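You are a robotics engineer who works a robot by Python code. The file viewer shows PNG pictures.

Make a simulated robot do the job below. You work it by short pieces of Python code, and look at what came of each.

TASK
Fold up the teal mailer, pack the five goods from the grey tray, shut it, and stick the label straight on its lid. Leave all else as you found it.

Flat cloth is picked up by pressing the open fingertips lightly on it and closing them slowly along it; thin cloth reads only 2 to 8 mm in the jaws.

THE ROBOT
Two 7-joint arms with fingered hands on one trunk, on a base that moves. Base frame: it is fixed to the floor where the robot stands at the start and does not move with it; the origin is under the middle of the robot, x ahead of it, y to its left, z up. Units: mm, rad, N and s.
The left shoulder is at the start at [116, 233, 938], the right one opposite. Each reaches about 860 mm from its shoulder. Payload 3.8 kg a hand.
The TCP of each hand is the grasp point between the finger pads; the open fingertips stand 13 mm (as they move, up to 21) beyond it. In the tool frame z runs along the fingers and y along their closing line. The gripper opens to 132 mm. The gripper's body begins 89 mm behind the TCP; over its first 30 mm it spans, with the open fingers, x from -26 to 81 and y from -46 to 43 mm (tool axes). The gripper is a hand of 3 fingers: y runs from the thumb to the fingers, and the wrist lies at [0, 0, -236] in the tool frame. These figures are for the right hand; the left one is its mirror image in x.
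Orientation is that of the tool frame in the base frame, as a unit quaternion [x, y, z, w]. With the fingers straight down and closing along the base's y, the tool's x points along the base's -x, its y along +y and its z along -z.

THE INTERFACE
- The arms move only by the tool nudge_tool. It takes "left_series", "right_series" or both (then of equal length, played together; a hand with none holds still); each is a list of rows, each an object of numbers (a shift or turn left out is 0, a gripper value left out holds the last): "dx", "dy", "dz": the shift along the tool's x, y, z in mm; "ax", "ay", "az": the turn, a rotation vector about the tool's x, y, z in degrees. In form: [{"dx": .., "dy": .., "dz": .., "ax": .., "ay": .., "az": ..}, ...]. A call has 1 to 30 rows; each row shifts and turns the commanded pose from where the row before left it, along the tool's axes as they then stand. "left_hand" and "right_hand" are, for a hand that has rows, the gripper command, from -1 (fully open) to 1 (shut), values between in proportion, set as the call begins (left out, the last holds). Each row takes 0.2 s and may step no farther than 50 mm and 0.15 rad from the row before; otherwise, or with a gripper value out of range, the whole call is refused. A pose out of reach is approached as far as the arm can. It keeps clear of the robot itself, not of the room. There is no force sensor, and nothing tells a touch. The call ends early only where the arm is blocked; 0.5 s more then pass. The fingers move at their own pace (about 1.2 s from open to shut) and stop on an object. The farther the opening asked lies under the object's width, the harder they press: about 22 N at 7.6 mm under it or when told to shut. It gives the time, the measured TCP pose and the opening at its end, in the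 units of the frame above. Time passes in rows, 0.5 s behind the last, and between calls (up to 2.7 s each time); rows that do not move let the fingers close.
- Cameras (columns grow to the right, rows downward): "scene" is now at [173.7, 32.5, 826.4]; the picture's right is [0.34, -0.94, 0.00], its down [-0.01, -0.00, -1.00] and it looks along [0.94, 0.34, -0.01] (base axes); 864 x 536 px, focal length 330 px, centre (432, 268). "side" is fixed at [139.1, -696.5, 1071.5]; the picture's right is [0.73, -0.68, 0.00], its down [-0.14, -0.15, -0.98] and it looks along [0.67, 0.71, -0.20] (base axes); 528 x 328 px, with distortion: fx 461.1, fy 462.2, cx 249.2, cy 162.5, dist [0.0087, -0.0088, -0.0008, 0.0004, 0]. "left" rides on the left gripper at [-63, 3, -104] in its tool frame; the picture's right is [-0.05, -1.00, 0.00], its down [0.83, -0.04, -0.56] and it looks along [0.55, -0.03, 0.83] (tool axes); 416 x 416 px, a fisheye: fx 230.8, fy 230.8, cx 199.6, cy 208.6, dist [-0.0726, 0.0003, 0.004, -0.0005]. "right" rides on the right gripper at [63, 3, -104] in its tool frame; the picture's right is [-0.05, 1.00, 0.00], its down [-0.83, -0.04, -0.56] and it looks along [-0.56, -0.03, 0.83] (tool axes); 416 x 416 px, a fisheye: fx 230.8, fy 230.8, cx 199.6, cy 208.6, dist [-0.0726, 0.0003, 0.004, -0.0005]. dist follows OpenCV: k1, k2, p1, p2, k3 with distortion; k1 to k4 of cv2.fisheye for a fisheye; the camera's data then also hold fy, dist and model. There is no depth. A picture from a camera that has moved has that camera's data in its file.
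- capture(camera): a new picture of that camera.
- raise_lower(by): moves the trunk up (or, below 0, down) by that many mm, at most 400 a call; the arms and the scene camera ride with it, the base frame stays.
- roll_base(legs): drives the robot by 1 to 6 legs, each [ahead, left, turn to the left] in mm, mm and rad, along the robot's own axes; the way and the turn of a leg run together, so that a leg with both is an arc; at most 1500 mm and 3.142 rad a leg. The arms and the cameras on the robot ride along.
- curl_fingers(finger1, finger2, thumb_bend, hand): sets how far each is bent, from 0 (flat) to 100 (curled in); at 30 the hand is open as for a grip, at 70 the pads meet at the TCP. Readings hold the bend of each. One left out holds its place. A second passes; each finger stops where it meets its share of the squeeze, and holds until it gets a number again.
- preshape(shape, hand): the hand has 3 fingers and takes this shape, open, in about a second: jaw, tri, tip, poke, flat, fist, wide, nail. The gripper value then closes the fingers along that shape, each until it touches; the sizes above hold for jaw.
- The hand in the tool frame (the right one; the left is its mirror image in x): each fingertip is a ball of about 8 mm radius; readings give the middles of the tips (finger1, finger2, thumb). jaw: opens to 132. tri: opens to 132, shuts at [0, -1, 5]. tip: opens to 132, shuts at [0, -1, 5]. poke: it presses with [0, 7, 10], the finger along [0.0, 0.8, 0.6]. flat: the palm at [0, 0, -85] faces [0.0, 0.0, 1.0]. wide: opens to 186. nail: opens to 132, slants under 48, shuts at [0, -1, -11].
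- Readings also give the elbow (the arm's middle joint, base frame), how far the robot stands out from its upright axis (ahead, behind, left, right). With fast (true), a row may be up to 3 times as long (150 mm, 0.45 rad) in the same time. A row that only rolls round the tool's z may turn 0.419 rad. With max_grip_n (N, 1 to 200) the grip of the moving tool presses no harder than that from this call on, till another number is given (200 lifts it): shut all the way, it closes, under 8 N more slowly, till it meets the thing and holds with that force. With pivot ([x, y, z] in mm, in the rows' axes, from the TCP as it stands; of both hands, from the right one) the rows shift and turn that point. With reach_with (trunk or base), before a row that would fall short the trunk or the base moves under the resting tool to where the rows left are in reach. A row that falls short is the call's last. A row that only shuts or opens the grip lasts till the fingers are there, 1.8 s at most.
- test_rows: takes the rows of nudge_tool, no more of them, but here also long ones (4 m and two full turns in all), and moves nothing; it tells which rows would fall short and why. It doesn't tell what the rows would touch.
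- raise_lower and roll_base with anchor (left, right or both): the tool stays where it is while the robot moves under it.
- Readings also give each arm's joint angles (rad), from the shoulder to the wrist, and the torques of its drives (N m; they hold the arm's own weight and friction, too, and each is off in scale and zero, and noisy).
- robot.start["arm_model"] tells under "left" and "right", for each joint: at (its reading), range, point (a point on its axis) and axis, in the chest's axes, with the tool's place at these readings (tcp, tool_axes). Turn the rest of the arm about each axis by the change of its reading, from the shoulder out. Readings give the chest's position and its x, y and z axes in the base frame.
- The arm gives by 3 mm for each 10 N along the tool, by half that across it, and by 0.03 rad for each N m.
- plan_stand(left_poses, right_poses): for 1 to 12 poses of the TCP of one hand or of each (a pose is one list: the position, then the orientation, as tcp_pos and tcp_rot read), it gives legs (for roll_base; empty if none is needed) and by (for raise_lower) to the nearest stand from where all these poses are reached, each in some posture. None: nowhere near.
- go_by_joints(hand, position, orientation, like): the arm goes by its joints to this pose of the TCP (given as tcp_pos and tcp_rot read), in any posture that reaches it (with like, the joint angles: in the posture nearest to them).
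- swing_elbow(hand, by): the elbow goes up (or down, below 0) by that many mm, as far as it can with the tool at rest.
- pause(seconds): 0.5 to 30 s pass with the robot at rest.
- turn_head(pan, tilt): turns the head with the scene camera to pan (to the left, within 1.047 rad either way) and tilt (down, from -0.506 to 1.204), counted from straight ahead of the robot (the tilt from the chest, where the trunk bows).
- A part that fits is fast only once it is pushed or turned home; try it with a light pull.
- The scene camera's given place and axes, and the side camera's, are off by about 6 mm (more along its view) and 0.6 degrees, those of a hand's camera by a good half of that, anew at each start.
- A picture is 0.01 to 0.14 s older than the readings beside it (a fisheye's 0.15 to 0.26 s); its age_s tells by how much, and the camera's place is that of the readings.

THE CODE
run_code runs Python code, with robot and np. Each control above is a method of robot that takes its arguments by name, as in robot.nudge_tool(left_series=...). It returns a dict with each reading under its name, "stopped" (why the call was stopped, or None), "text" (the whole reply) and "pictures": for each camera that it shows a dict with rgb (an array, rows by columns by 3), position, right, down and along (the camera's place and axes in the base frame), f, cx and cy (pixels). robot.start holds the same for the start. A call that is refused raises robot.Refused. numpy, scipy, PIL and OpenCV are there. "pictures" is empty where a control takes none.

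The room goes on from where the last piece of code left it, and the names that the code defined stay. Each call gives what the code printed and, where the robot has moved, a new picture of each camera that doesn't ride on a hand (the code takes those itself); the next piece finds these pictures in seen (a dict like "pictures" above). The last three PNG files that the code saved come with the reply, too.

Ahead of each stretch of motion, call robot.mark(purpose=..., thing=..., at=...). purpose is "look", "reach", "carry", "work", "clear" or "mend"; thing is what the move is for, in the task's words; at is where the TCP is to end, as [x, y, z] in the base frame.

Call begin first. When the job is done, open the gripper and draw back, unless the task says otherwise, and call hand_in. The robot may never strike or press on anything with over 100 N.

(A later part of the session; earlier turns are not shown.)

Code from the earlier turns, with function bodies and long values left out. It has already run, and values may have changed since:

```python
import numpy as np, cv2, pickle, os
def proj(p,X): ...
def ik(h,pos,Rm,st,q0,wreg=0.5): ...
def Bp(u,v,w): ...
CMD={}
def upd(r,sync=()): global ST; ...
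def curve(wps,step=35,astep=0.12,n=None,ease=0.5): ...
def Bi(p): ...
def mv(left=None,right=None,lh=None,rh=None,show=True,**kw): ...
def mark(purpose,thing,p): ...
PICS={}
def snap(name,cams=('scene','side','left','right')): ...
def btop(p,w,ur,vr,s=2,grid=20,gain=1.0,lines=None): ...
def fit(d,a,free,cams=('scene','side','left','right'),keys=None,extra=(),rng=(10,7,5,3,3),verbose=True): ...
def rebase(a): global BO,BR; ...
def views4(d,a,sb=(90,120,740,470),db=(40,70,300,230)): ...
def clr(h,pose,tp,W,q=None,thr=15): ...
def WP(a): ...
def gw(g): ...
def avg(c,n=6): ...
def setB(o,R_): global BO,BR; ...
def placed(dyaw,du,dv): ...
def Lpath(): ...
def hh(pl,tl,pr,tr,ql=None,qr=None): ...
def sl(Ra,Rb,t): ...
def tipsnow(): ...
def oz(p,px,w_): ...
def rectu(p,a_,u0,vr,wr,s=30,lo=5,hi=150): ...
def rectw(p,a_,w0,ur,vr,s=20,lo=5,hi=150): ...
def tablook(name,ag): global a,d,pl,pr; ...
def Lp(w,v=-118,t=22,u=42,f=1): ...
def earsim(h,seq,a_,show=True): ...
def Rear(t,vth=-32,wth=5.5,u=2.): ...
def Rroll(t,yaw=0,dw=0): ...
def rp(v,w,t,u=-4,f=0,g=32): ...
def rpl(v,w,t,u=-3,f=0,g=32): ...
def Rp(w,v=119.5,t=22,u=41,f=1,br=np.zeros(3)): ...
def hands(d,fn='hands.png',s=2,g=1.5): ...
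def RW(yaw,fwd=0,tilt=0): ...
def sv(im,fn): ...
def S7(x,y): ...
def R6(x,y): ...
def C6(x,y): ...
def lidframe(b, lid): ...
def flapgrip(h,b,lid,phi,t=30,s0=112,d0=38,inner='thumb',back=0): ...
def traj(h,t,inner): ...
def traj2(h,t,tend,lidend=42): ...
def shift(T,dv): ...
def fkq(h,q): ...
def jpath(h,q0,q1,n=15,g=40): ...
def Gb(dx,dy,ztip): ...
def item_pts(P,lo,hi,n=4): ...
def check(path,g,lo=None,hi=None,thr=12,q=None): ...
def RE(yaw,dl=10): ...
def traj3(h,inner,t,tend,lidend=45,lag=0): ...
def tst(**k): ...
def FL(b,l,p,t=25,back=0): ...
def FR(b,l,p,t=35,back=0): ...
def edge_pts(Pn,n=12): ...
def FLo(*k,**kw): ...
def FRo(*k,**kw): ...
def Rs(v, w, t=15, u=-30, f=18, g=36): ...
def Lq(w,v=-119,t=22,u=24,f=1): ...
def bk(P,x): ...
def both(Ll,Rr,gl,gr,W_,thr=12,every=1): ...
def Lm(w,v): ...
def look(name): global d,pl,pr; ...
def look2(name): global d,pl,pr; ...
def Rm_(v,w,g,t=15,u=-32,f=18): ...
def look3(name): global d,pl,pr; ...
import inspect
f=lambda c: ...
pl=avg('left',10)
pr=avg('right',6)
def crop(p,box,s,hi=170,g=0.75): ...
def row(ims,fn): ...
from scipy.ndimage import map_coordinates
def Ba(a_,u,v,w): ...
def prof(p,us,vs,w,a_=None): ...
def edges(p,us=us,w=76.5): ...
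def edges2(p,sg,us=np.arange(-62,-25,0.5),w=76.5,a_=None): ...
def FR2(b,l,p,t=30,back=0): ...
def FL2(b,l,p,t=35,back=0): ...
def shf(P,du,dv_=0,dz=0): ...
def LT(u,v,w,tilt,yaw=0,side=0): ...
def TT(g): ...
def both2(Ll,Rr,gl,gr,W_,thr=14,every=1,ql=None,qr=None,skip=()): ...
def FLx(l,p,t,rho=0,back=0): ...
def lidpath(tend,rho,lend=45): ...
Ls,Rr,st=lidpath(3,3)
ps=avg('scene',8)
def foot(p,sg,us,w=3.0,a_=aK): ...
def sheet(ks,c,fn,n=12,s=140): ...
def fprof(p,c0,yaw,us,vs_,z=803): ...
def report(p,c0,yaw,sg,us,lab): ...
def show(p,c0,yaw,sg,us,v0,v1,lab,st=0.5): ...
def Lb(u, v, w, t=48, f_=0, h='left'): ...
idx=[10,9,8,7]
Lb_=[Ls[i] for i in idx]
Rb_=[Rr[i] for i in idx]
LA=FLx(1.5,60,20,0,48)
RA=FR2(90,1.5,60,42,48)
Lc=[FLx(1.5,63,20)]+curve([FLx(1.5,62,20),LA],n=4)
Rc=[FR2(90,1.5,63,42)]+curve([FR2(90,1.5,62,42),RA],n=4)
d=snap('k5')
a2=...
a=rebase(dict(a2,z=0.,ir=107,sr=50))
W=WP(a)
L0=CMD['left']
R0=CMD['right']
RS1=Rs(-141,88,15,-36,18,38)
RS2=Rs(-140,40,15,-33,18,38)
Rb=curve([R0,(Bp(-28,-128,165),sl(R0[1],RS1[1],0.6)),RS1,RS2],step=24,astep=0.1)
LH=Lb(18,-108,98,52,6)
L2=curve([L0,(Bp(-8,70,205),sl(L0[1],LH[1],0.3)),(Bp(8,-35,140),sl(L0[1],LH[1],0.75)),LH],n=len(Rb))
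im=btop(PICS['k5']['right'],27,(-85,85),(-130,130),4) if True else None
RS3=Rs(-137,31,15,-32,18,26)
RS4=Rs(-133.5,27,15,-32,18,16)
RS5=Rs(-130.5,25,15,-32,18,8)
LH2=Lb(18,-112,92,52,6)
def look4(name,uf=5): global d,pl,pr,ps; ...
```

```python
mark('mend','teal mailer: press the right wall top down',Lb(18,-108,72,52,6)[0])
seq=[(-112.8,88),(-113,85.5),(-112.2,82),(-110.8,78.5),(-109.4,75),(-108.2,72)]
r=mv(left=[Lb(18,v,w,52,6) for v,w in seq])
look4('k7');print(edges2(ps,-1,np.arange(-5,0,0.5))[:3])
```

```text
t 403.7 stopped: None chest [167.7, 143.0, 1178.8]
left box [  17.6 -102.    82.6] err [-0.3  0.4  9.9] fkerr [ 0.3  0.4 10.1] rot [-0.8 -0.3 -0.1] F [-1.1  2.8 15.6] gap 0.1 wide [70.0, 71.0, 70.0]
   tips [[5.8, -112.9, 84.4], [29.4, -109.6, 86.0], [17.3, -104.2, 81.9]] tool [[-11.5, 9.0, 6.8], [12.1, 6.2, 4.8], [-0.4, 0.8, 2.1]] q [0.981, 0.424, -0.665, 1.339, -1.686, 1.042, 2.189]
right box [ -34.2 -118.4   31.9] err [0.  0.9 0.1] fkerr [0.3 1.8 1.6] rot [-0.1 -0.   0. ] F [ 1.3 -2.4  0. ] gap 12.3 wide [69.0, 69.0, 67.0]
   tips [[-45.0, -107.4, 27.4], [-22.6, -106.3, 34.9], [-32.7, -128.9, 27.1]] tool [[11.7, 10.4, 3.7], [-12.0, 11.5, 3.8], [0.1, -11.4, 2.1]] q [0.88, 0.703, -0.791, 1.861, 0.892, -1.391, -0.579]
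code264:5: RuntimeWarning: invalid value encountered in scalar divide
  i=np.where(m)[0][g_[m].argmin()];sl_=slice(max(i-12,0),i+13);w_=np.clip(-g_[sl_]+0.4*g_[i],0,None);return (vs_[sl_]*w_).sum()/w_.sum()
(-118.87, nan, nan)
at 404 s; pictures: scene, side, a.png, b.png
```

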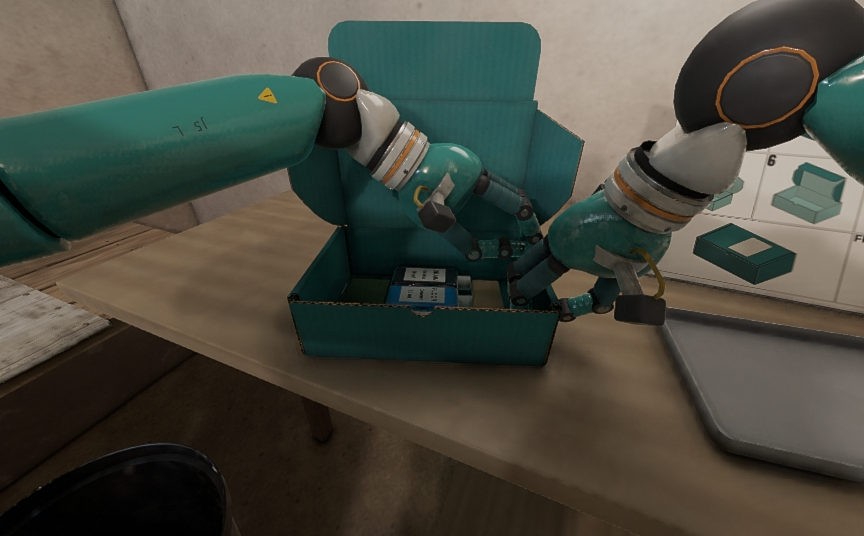

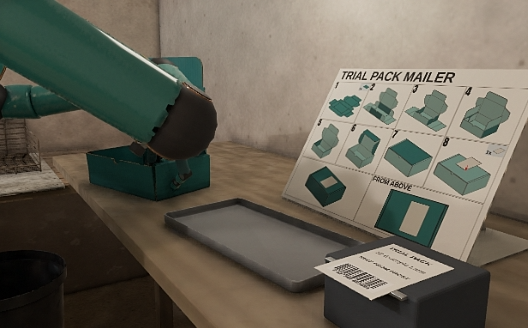

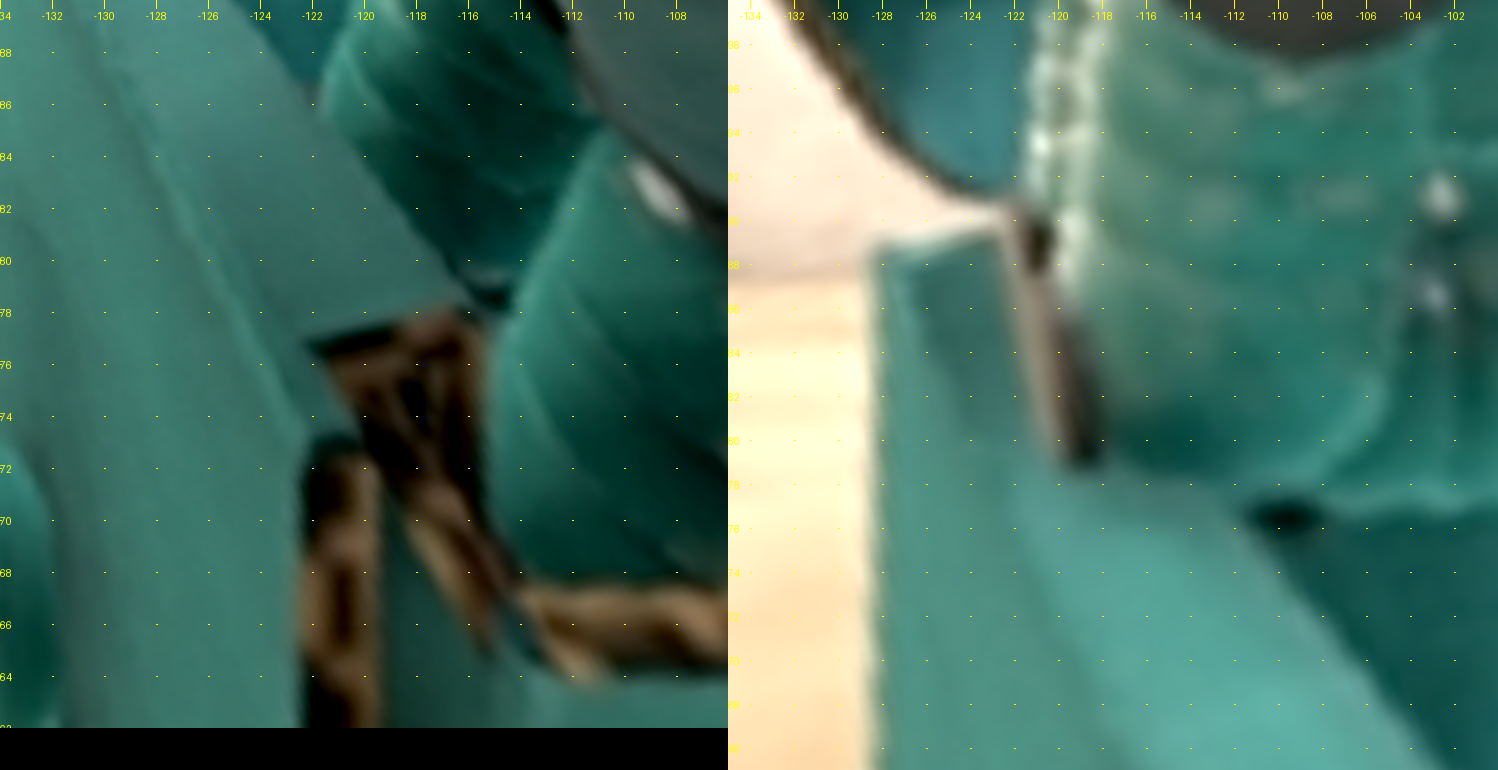

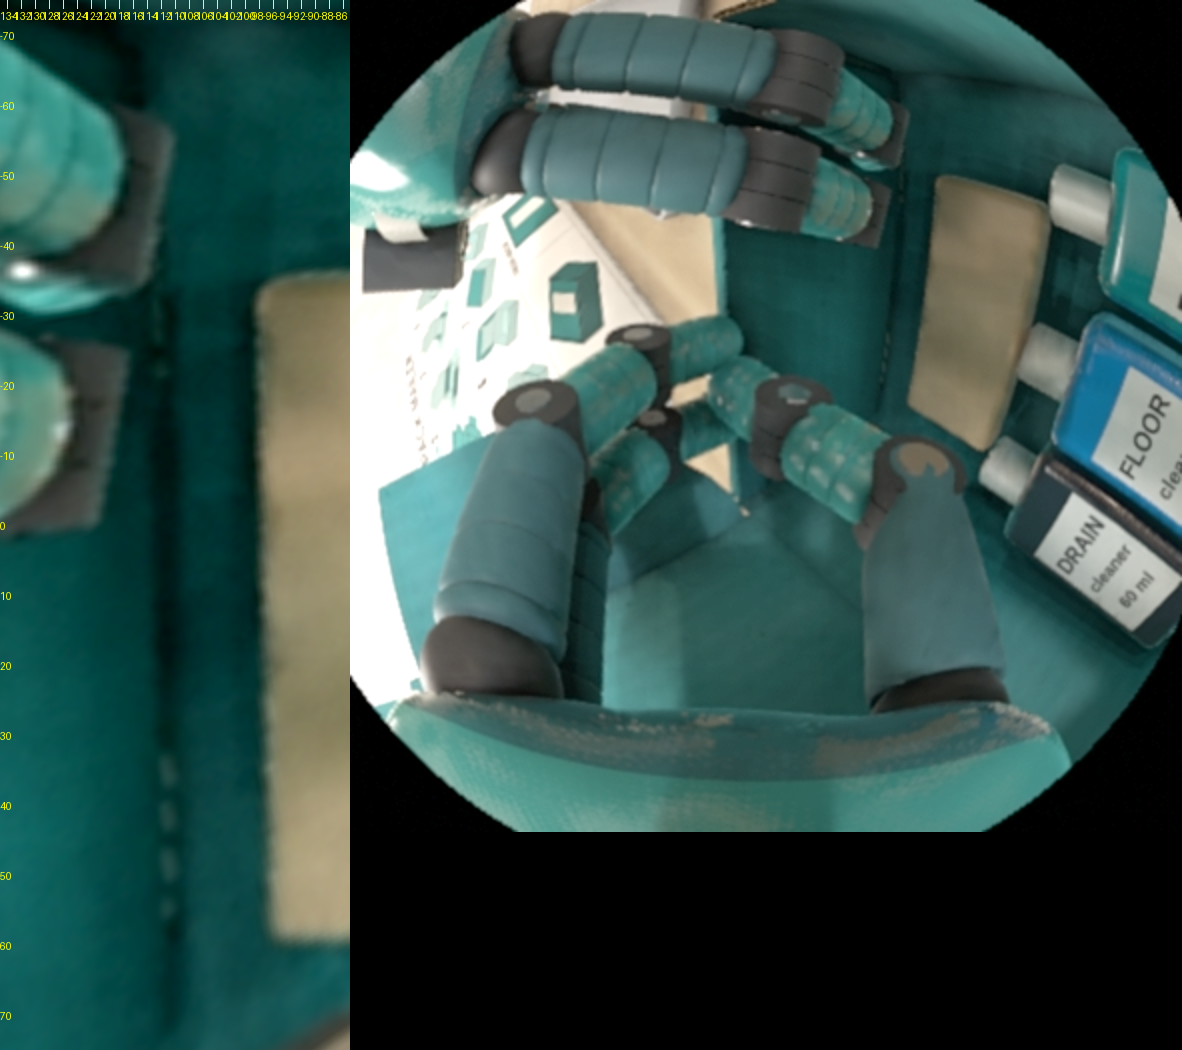

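```python
seq=[(-107.2,70),(-106,67.5),(-104.8,65),(-103.8,63)]
r=mv(left=[Lb(18,v,w,52,6) for v,w in seq],right=[RS5]*4,rh=gw(12))
look4('k8')
```

```text
t 405.4 stopped: None chest [167.2, 143.0, 1178.8]
left box [ 19.2 -97.2  78.9] err [ 1.2  0.8 15.2] fkerr [ 1.5  0.9 15. ] rot [-1.6 -0.5 -0. ] F [ 0.5  0.9 23.1] gap 0.1 wide [66.0, 68.0, 70.0]
   tips [[5.5, -111.0, 84.0], [30.5, -109.1, 84.3], [18.5, -97.8, 79.4]] tool [[-13.0, 13.5, 7.2], [11.9, 10.4, 7.2], [-0.6, 0.8, 0.2]] q [0.965, 0.429, -0.658, 1.335, -1.674, 1.031, 2.162]
right box [ -34.3 -118.3   31.6] err [-0.   1.  -0.2] fkerr [-0.4  1.9  1.1] rot [ 0.  -0.1  0.1] F [ 0.2 -2.4  1. ] gap 11.6 wide [68.0, 68.0, 67.0]
   tips [[-45.2, -106.4, 26.1], [-22.7, -106.5, 35.4], [-31.7, -129.3, 25.4]] tool [[12.1, 11.0, 4.9], [-12.2, 11.4, 3.0], [-0.5, -12.4, 3.6]] q [0.878, 0.703, -0.791, 1.861, 0.892, -1.389, -0.579]
at 405 s; pictures: scene, side, a.png, b.png
```

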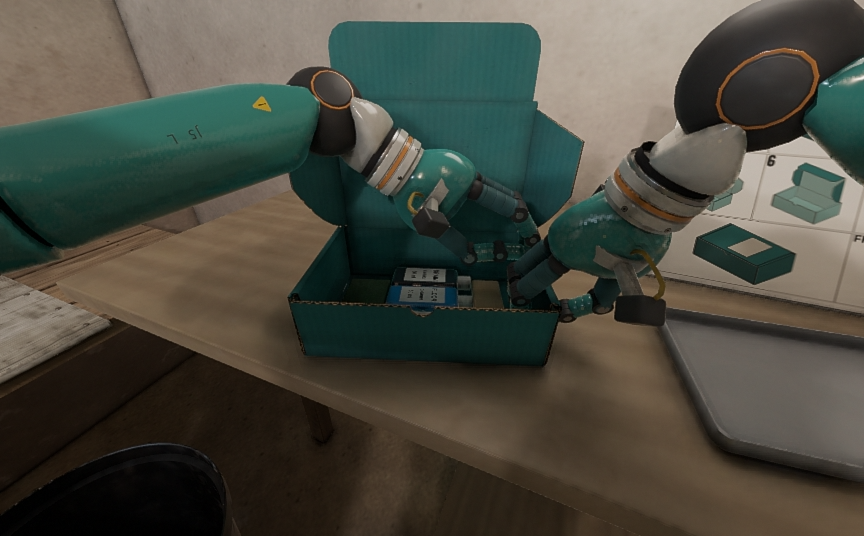

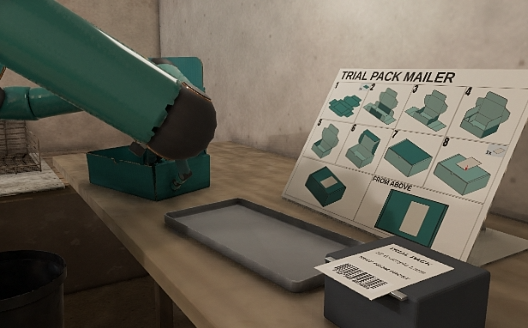

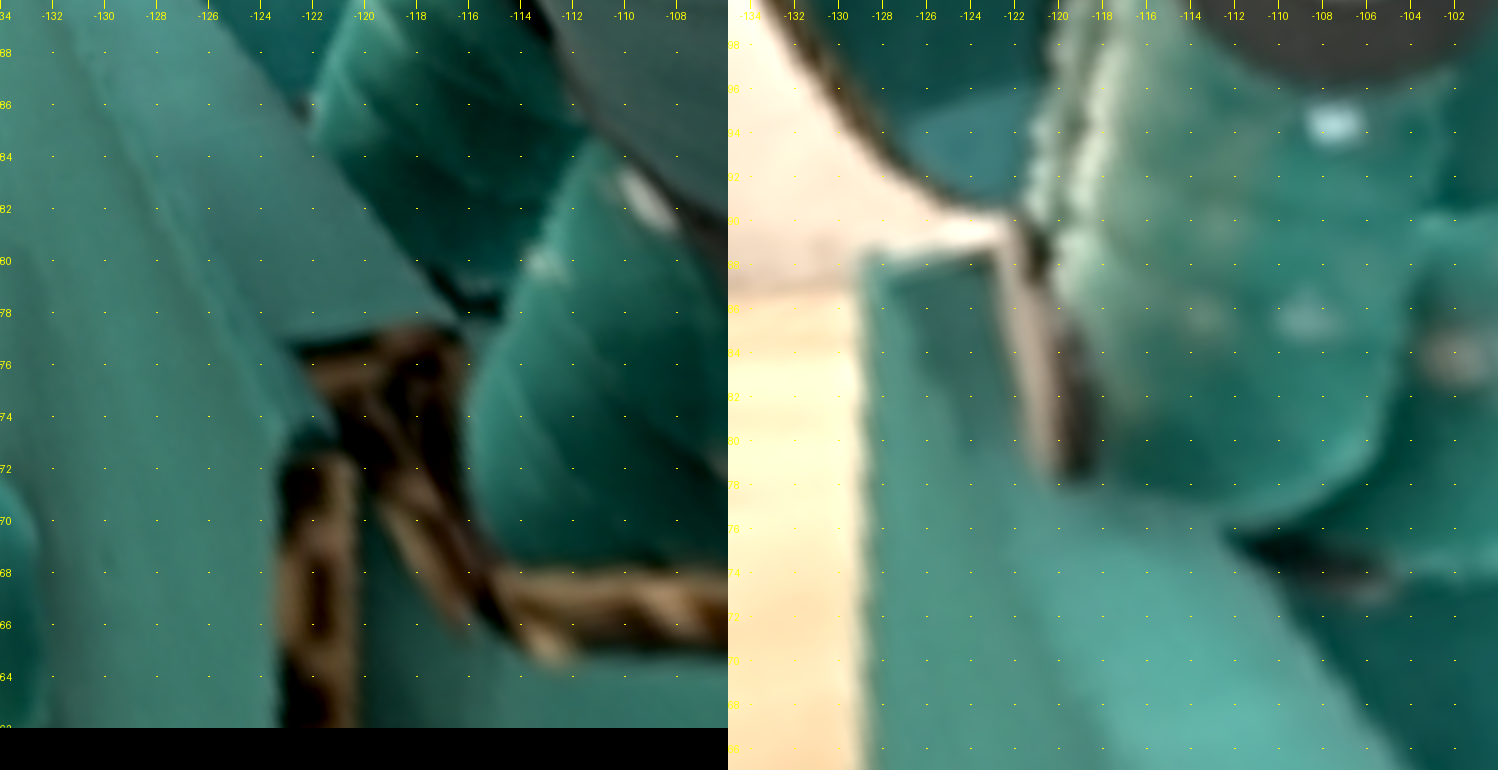

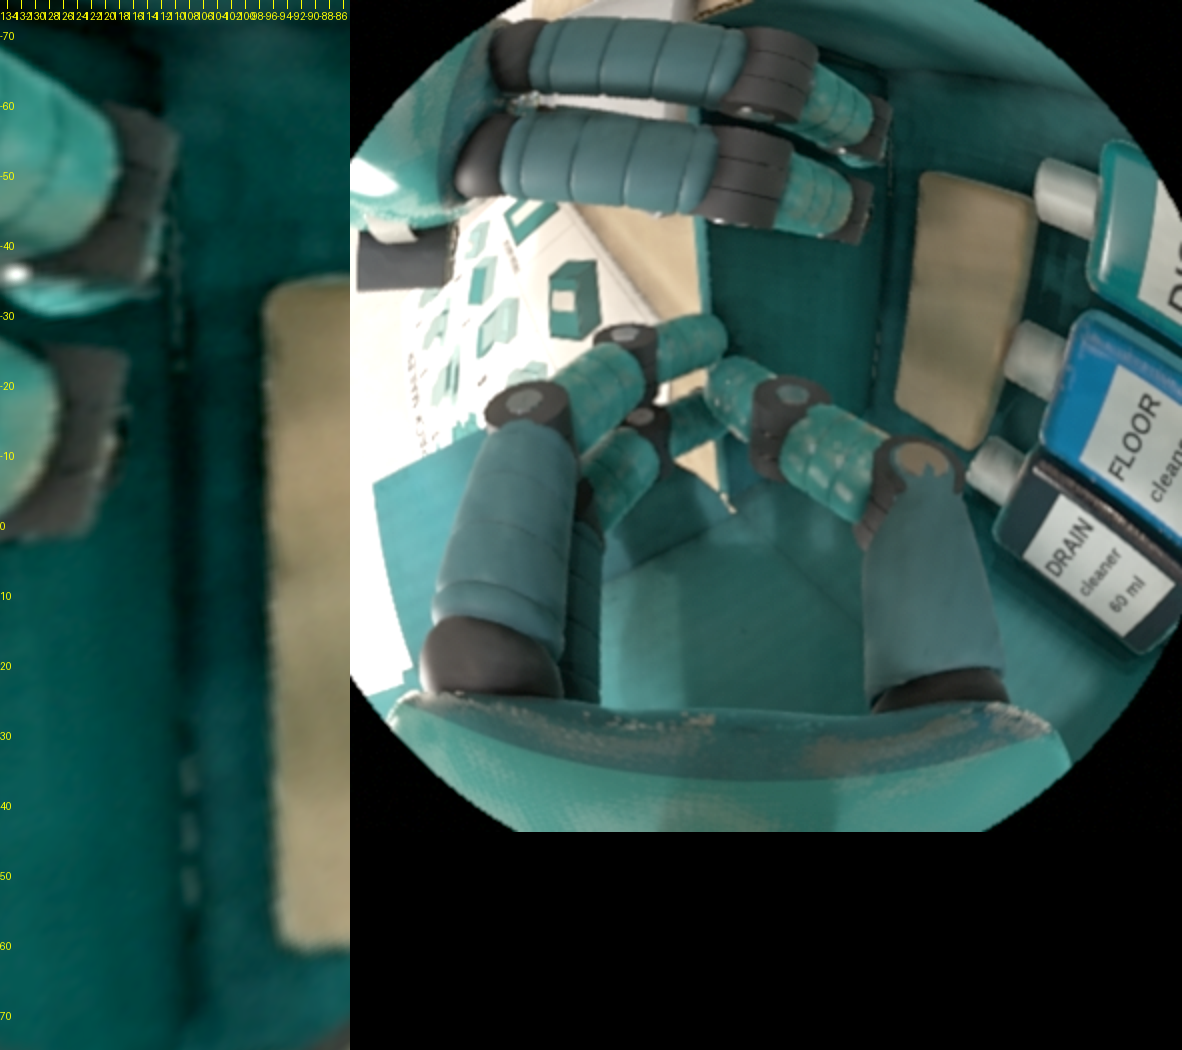

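```python
seq=[(-102.3,60.5),(-100.8,58),(-99.3,55.5),(-98,53)]
r=mv(left=[Lb(18,v,w,52,6) for v,w in seq])
look4('k9')
```

```text
t 406.7 stopped: None chest [165.9, 143.4, 1178.9]
left box [ 18.6 -91.4  72.8] err [ 0.7  0.8 19.1] fkerr [ 0.8  0.2 20.4] rot [-2.5 -0.5 -0.1] F [-2.   2.8 33.2] gap 0.1 wide [62.0, 64.0, 70.0]
   tips [[6.0, -109.6, 81.9], [29.3, -107.1, 82.2], [17.9, -92.0, 73.3]] tool [[-11.5, 19.1, 8.7], [11.7, 15.8, 8.1], [-0.6, 0.8, 0.2]] q [0.949, 0.431, -0.649, 1.325, -1.655, 1.026, 2.124]
right box [ -34.3 -118.1   31.5] err [-0.1  1.2 -0.3] fkerr [-1.   2.4  0.9] rot [ 0.  -0.2  0. ] F [ 1.  -2.7 -0.3] gap 13.0 wide [69.0, 69.0, 66.0]
   tips [[-45.5, -105.9, 26.5], [-22.9, -106.4, 34.7], [-33.0, -129.0, 26.5]] tool [[12.2, 11.4, 4.4], [-11.9, 11.1, 3.5], [0.3, -11.9, 2.1]] q [0.878, 0.702, -0.792, 1.859, 0.89, -1.388, -0.581]
at 407 s; pictures: scene, side, a.png, b.png
```

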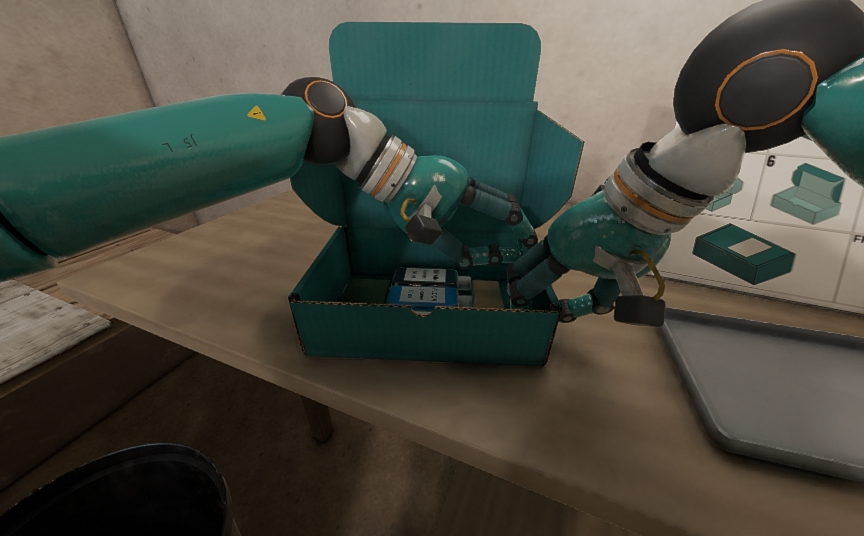

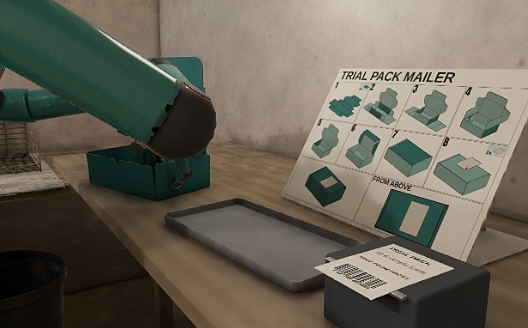

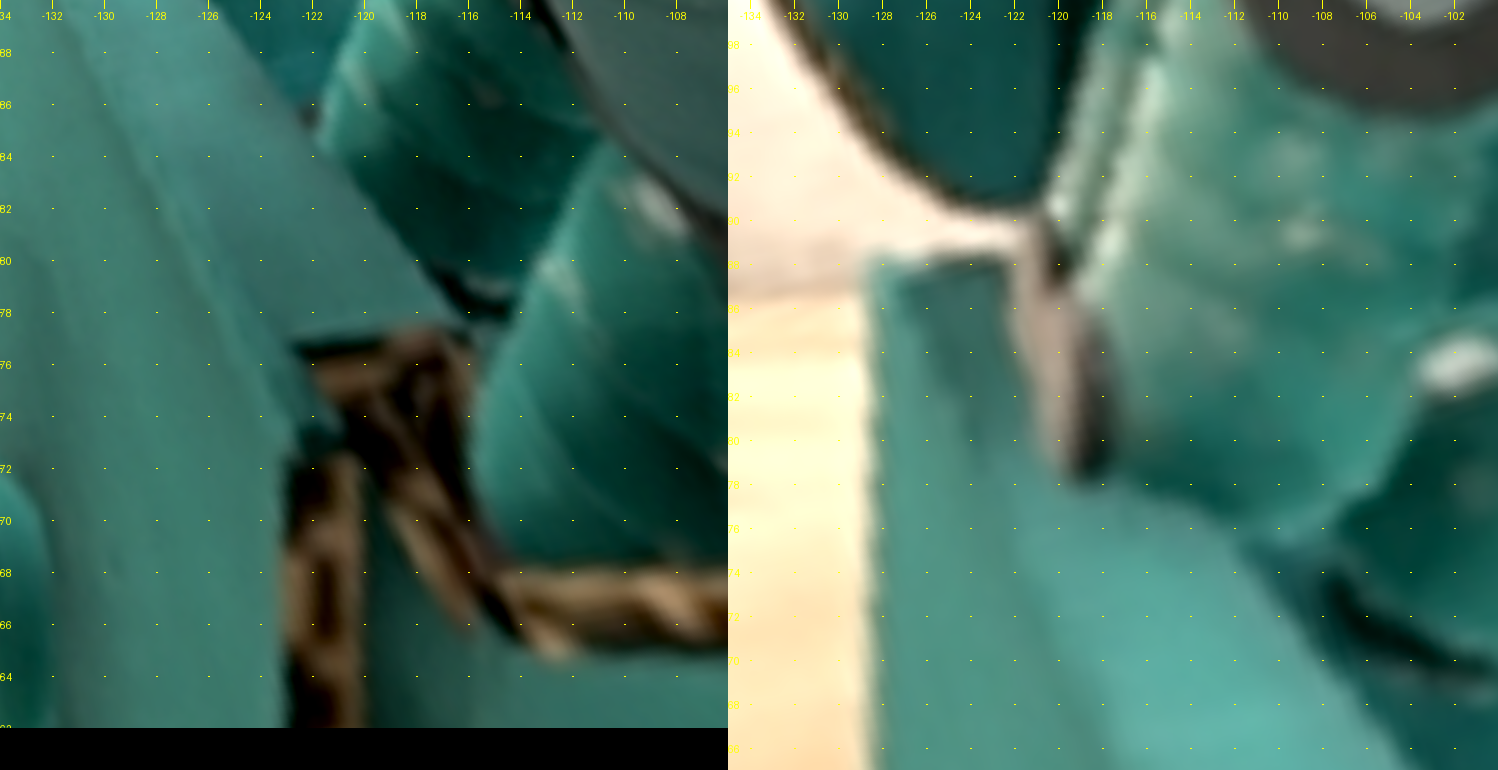

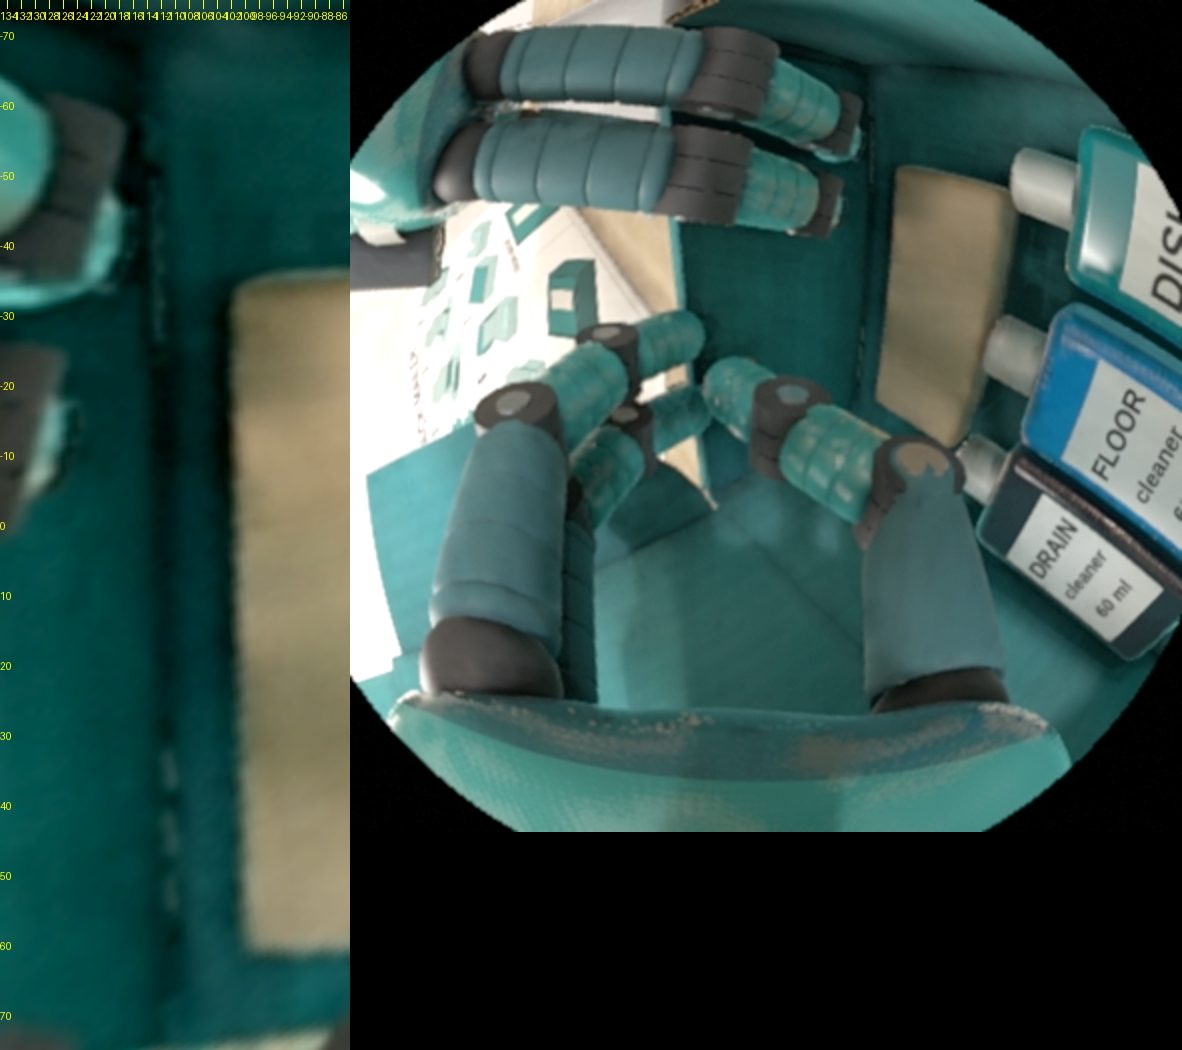

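```python
def lin(x): return ((x/255+0.055)/1.055)**2.4
def stripe(p,sg,us,a_=None,w=2.8):
    a_=a_ or a;vs_=np.arange(102,126,0.25)
    X=np.array([[Ba(a_,u,sg*v,w) for v in vs_] for u in us]).reshape(-1,3);px=np.array(proj(p,X));g=p['rgb'].astype(float)
    P=np.stack([map_coordinates(g[...,c],[px[:,1],px[:,0]],order=1) for c in range(3)],-1).reshape(len(us),len(vs_),3).mean(0)
    return vs_,P
for k in ('k6','k7','k8','k9'):
    p=PICS[k]['left'];vs_,P=stripe(p,-1,np.arange(33,54,0.4));_,Q=stripe(p,-1,np.r_[np.arange(14,24,0.4),np.arange(60,66,0.4)])
    D=P-Q;i=D[12:,0].argmax()+12;cp=Bi(p['position']);tn=(vs_[i]+cp[1])/(cp[2]-2.8)
    wall=P[min(i+28,len(vs_)-1)]
    print(k,'v',vs_[i],'sumR',round(D[max(i-8,0):i+9,0].sum()*0.25,1),'sumG',round(D[max(i-8,0):i+9,1].sum()*0.25,1),'tan',round(tn,2),'wall',wall.round(),'norm',round(D[max(i-8,0):i+9,0].sum()*0.25/tn/wall[1],3),round(D[max(i-8,0):i+9,1].sum()*0.25/tn/wall[1],3))
row([crop(PICS[k]['left'],(235,150,300,215),6,hi=90) for k in ('k6','k7','k8','k9')],'a.png')
a3=fit(PICS['k9'],dict(a,sr=83,ir=97,dl=55,dr=55,**{'or':90}),['u','v','yaw','b','f','lid'],cams=('scene','side'))
row([crop(PICS[k]['scene'],(280,215,365,320),5,hi=130) for k in ('k6','k7','k9')],'b.png')
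```

```text
k6 v 111.0 sumR 21.7 sumG 29.2 tan 0.6 wall [ 6. 27. 26.] norm 1.319 1.781
k7 v 111.75 sumR 19.6 sumG 27.7 tan 0.69 wall [ 5. 27. 25.] norm 1.069 1.508
k8 v 108.75 sumR 18.5 sumG 24.0 tan 0.74 wall [ 5. 29. 28.] norm 0.846 1.095
k9 v 111.25 sumR 16.4 sumG 22.7 tan 0.84 wall [ 4. 25. 24.] norm 0.772 1.072
fit {'u': (-2.5, 0.6), 'v': (-0.8, 0.3), 'yaw': (0.3, 0.1), 'b': (77.4, 0.5), 'f': (84.5, 0.5), 'lid': (17.1, 0.8)} {'scene': 146, 'side': 69} med 0.48
at 407 s; pictures: a.png, b.png
```

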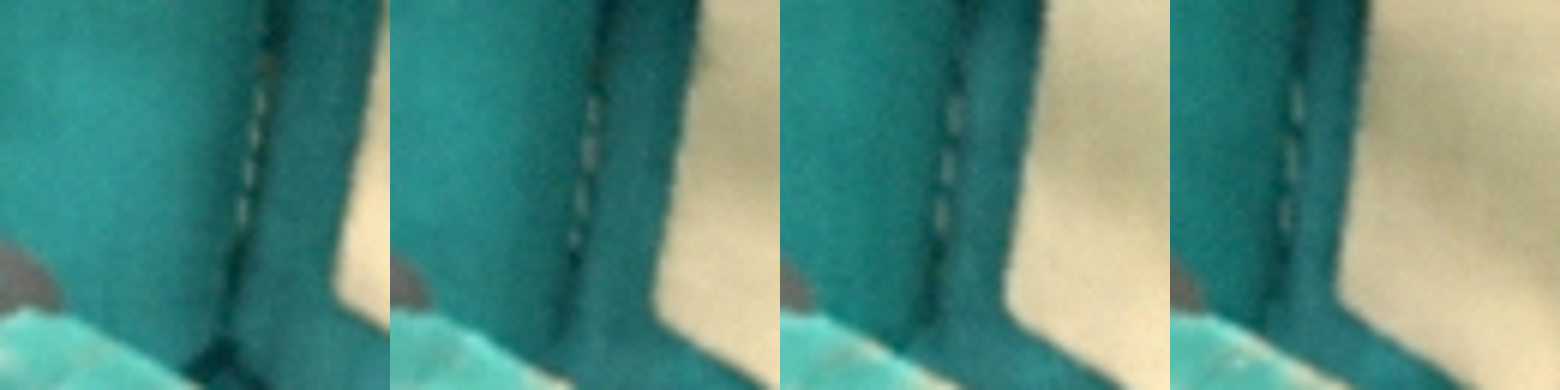

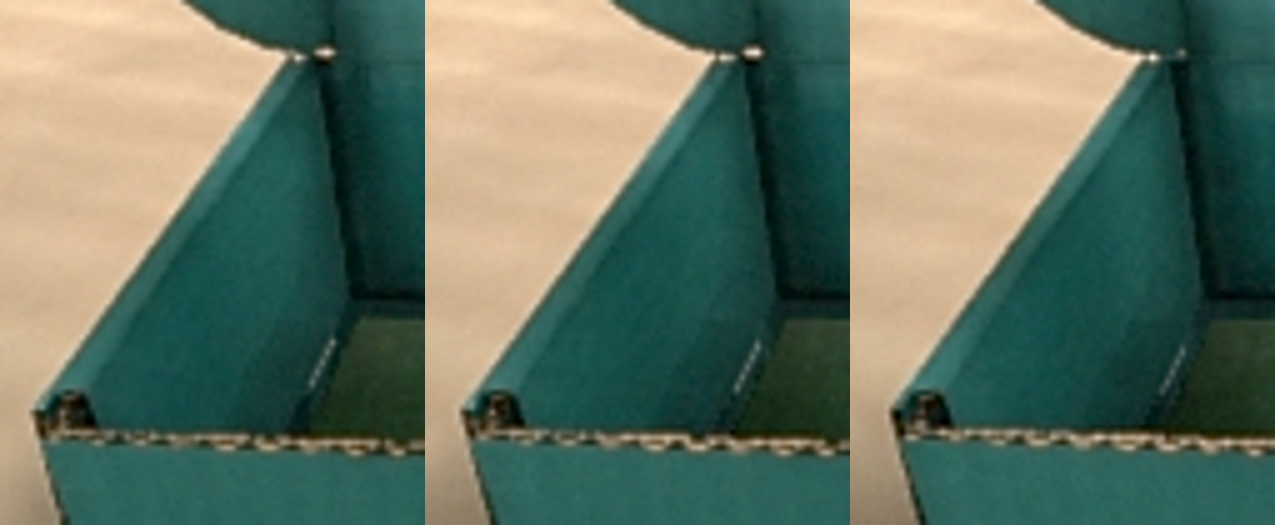

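```python
mark('mend','teal mailer: try whether the right wall holds',Lb(18,-112.5,89,52,6)[0])
seq=[(-101,59),(-105,66),(-108.5,73),(-111.5,80),(-113,85.5),(-112.5,89)]
RS6=Rs(-134,25,15,-32,18,17)
r=mv(left=[Lb(18,v,w,52,6) for v,w in seq],right=[Rs(-132,25,15,-32,18,12)]+[RS6]*5,rh=gw(19))
look4('k10')
def stripenorm(p,sg,us=np.arange(33,54,0.4),ur=np.r_[np.arange(14,24,0.4),np.arange(60,66,0.4)],a_=None):
    vs_,P=stripe(p,sg,us,a_);_,Q=stripe(p,sg,ur,a_)
    D=P-Q;i=D[12:-20,0].argmax()+12;cp=Bi(p['position']);tn=(vs_[i]-sg*cp[1])/(cp[2]-2.8);wall=P[min(i+28,len(vs_)-1)]
    return float(vs_[i]),round(float(D[max(i-8,0):i+9,0].sum()*0.25/tn/wall[1]),2),round(float(D[max(i-8,0):i+9,1].sum()*0.25/tn/wall[1]),2)
print(stripenorm(pl,-1),stripenorm(ps,1))
```

```text
t 409.1 stopped: None chest [168.4, 142.0, 1178.7]
left box [  17.7 -106.1   89.5] err [-0.2  0.6 -0.2] fkerr [-1.1  0.6  1.4] rot [-0.  -0.3 -0.3] F [0.2 0.9 0.1] gap 0.1 wide [71.0, 71.0, 70.0]
   tips [[6.3, -113.3, 88.9], [29.2, -112.8, 91.1], [17.7, -106.8, 87.2]] tool [[-11.4, 5.0, 5.3], [11.6, 4.4, 5.1], [-0.3, -1.3, 2.0]] q [1.0, 0.431, -0.675, 1.363, -1.702, 1.051, 2.238]
right box [ -34.2 -117.3   33.9] err [0.3 1.1 1. ] fkerr [0.  1.8 1. ] rot [ 0.  -0.2  0. ] F [-1.1 -2.2  1. ] gap 18.8 wide [67.0, 67.0, 64.0]
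   tips [[-45.8, -102.3, 30.9], [-22.5, -102.5, 36.8], [-32.3, -130.9, 28.3]] tool [[11.9, 14.7, 3.2], [-12.0, 14.0, 4.7], [-0.1, -14.7, 2.2]] q [0.88, 0.702, -0.792, 1.868, 0.887, -1.391, -0.574]
(110.0, 0.78, 1.38) (112.75, 5.47, 6.12)
at 413 s; pictures: scene, side, a.png, b.png
```

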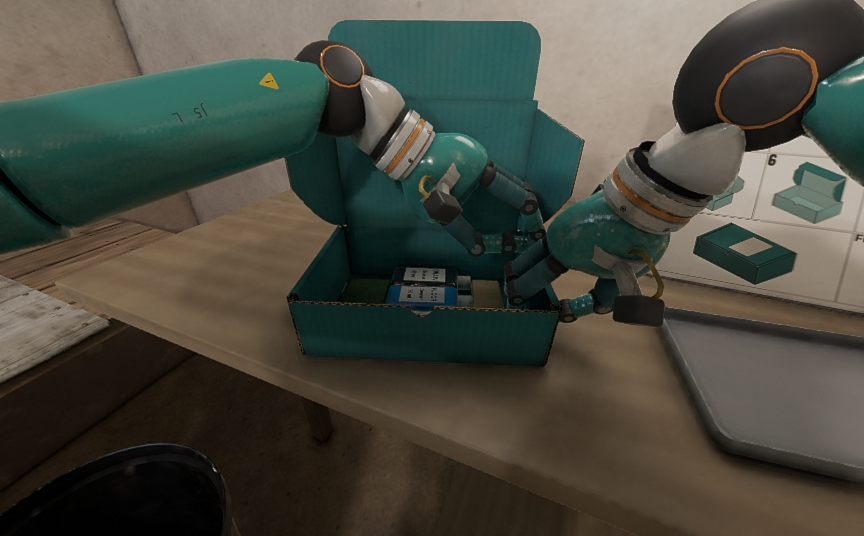

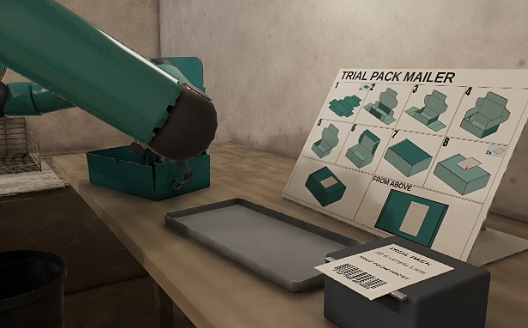

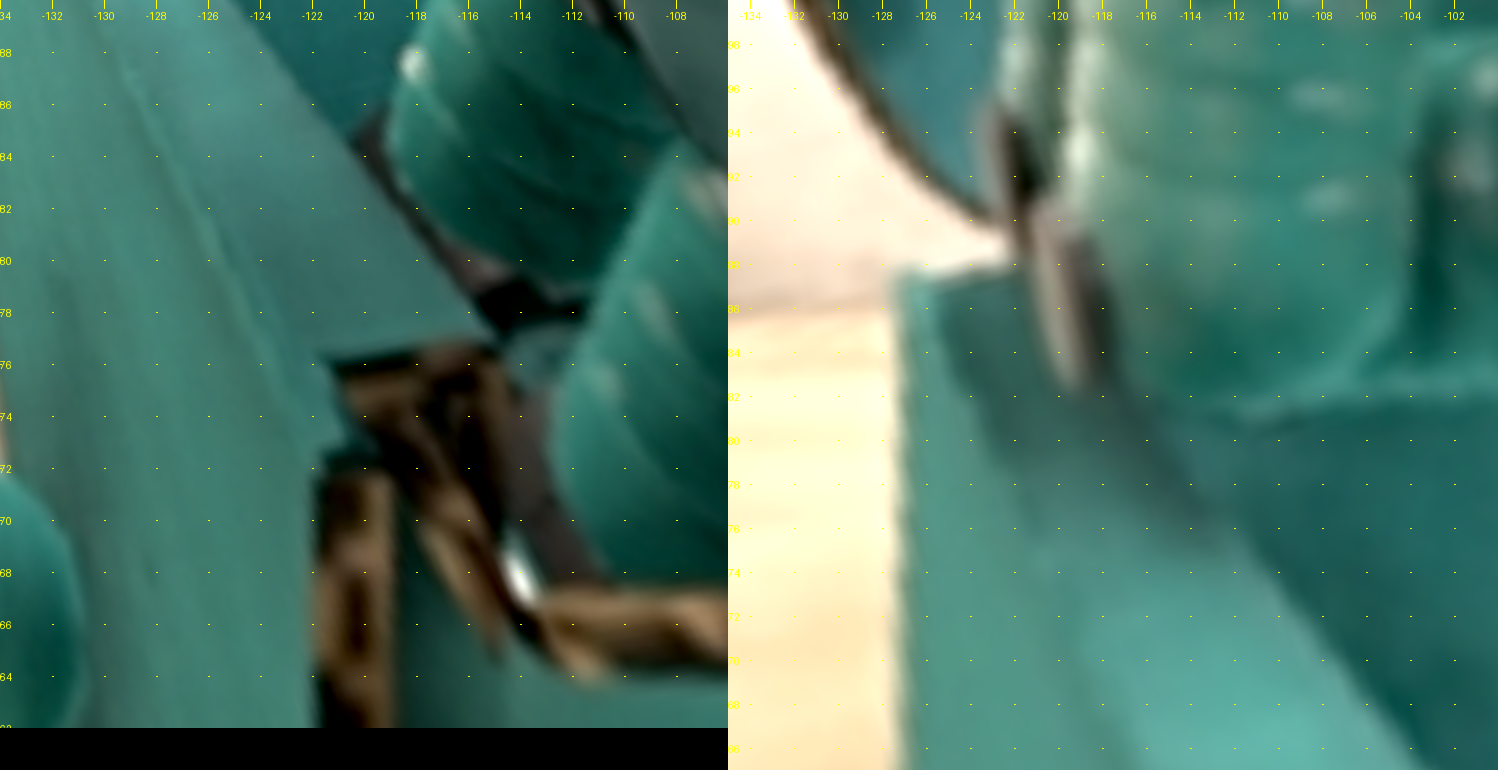

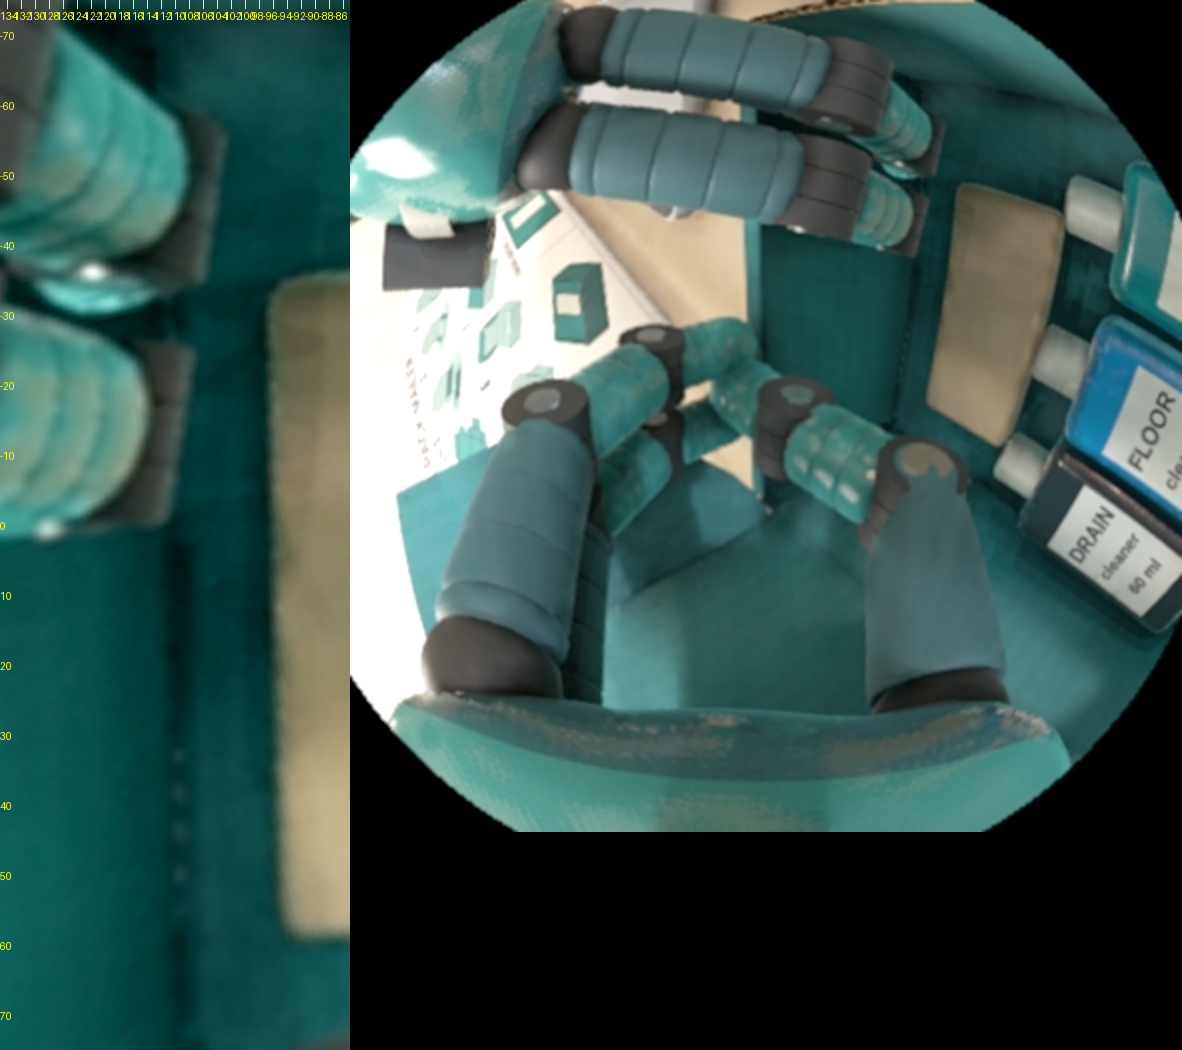

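```python
a3=fit(PICS['k10'],dict(a,sr=83,ir=97,dl=55,dr=55,b=87,lid=4,**{'or':90}),['u','v','yaw','f','lid'],cams=('scene','side','left','right'))
W=WP(a3)
L0=CMD['left'];R0=CMD['right']
LH=Lb(-34,115.3+a3['v'],90,25,5)
L1=curve([L0,Lb(12,-92,106,49,6),Lb(-12,0,118,38,6),Lb(-32,98,106,27,5),LH],step=30,astep=0.1)
GR=FR2(a3['b'],a3['lid'],55,42,back=46)
RS7=Rs(-136,55,15,-35,18,24);RS8=Rs(-139,90,15,-38,18,30)
R1=[R0,R0]+curve([R0,RS7,RS8,(Bp(-28,-135,165),sl(RS8[1],GR[1],0.4)),GR],step=30,astep=0.1)
print(len(L1),len(R1))
n=max(len(L1),len(R1));L1=curve([L0,Lb(12,-92,106,49,6),Lb(-12,0,118,38,6),Lb(-32,98,106,27,5),LH],n=n);R1=R1+[R1[-1]]*(n-len(R1))
both2(L1,R1,0,30,W)
print(tst(left=L1,right=R1))
P=Lb(-34,116,83,25,5);print(f(clr('left',P,[[-12,3,5],[12,3,5],[0,0,0]],W,ik('left',*P,ST,np.array(ST['left_joint angles']),0.5)[0],20)))
```

```text
fit {'u': (0.1, 0.4), 'v': (0.6, 0.1), 'yaw': (-0.1, 0.1), 'f': (85.6, 0.3), 'lid': (3.9, 0.3)} {'scene': 135, 'side': 67, 'left': 24, 'right': 72} med 0.66
11 14
0 [ 16. -99.  98.] {'sr': (10.5, 'th.14'), 'ir': (10.5, 'th.14')} [-1.71  1.07  2.27] 0.0 | [ -35. -118.   33.] {'f': (8.3, 'f1.4'), 'efr': (12.7, 'f1.14'), 'or': (11.0, 'th.14'), 'ir': (8.7, 'f1.14')} [ 0.89 -1.39 -0.58] 0.0 hh 28.8
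1 [ 13. -89. 106.] {} [-1.72  1.1   2.32] 0.0 | [ -35. -118.   33.] {'f': (8.3, 'f1.4'), 'efr': (12.7, 'f1.14'), 'or': (11.0, 'th.14'), 'ir': (8.7, 'f1.14')} [ 0.89 -1.39 -0.58] 0.0 hh 25.8
2 [  9. -75. 110.] {} [-1.73  1.13  2.35] 0.0 | [ -36. -118.   47.] {'f': (12.5, 'f1.7'), 'efr': (12.7, 'th.14'), 'or': (10.2, 'th.14'), 'ir': (9.6, 'f1.14')} [ 0.91 -1.42 -0.56] 0.0 hh 19.8
3 [  4. -57. 114.] {} [-1.73  1.16  2.39] 0.0 | [ -38. -117.   65.] {'efr': (12.1, 'th.14'), 'or': (9.6, 'th.14'), 'sr': (11.0, 'f2.14'), 'ir': (10.1, 'f1.14')} [ 0.94 -1.46 -0.54] 0.0 hh 17.8
4 [ -2. -37. 117.] {} [-1.73  1.2   2.42] 0.0 | [ -41. -117.   88.] {'efr': (13.0, 'th.14'), 'or': (9.8, 'th.14'), 'sr': (9.8, 'th.14'), 'ir': (12.5, 'f1.14')} [ 0.98 -1.5  -0.52] 0.0 hh 26.9
5 [ -7. -16. 119.] {} [-1.73  1.23  2.45] 0.0 | [ -41. -118.  112.] {} [ 1.   -1.53 -0.53] 0.0 hh 42.0
6 [-12.   6. 120.] {} [-1.73  1.26  2.46] 0.0 | [ -37. -125.  135.] {} [ 1.01 -1.52 -0.59] 0.0 hh 65.4
7 [-17.  28. 120.] {} [-1.72  1.3   2.47] 0.0 | [ -31. -132.  157.] {} [ 1.03 -1.5  -0.67] 0.0 hh 95.3
8 [-22.  50. 118.] {} [-1.72  1.32  2.47] 0.0 | [ -24. -137.  173.] {} [ 1.04 -1.47 -0.75] 0.0 hh 122.7
9 [-27.  70. 116.] {} [-1.71  1.35  2.47] 0.0 | [ -16. -141.  187.] {} [ 1.04 -1.43 -0.83] 0.0 hh 147.5
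10 [-30.  88. 113.] {} [-1.71  1.37  2.47] 0.0 | [  -7. -145.  199.] {} [ 1.04 -1.39 -0.92] 0.0 hh 169.9
11 [-32. 102. 109.] {} [-1.71  1.38  2.46] 0.0 | [   3. -147.  208.] {} [ 1.05 -1.35 -1.  ] 0.0 hh 188.7
12 [-34. 113. 102.] {'efl': (12.4, 'th.14'), 'ol': (9.3, 'th.14'), 'sl': (8.0, 'th.14'), 'il': (8.0, 'th.14')} [-1.72  1.38  2.45] 0.0 | [  11. -149.  213.] {} [ 1.05 -1.31 -1.07] 0.0 hh 204.5
13 [-34. 121.  93.] {'efl': (6.3, 'th.14'), 'ol': (2.4, 'th.14'), 'sl': (2.4, 'th.14'), 'il': (5.0, 'f2.14')} [-1.73  1.38  2.44] 0.0 | [  18. -151.  216.] {} [ 1.05 -1.27 -1.12] 0.0 hh 216.7
every row is in reach
{'efl': (0.4, 'f1.14'), 'ol': (-1.5, 'f1.14'), 'sl': (-4.5, 'f1.14'), 'il': (-4.5, 'f1.14')}
at 415 s; pictures: scene, side
```

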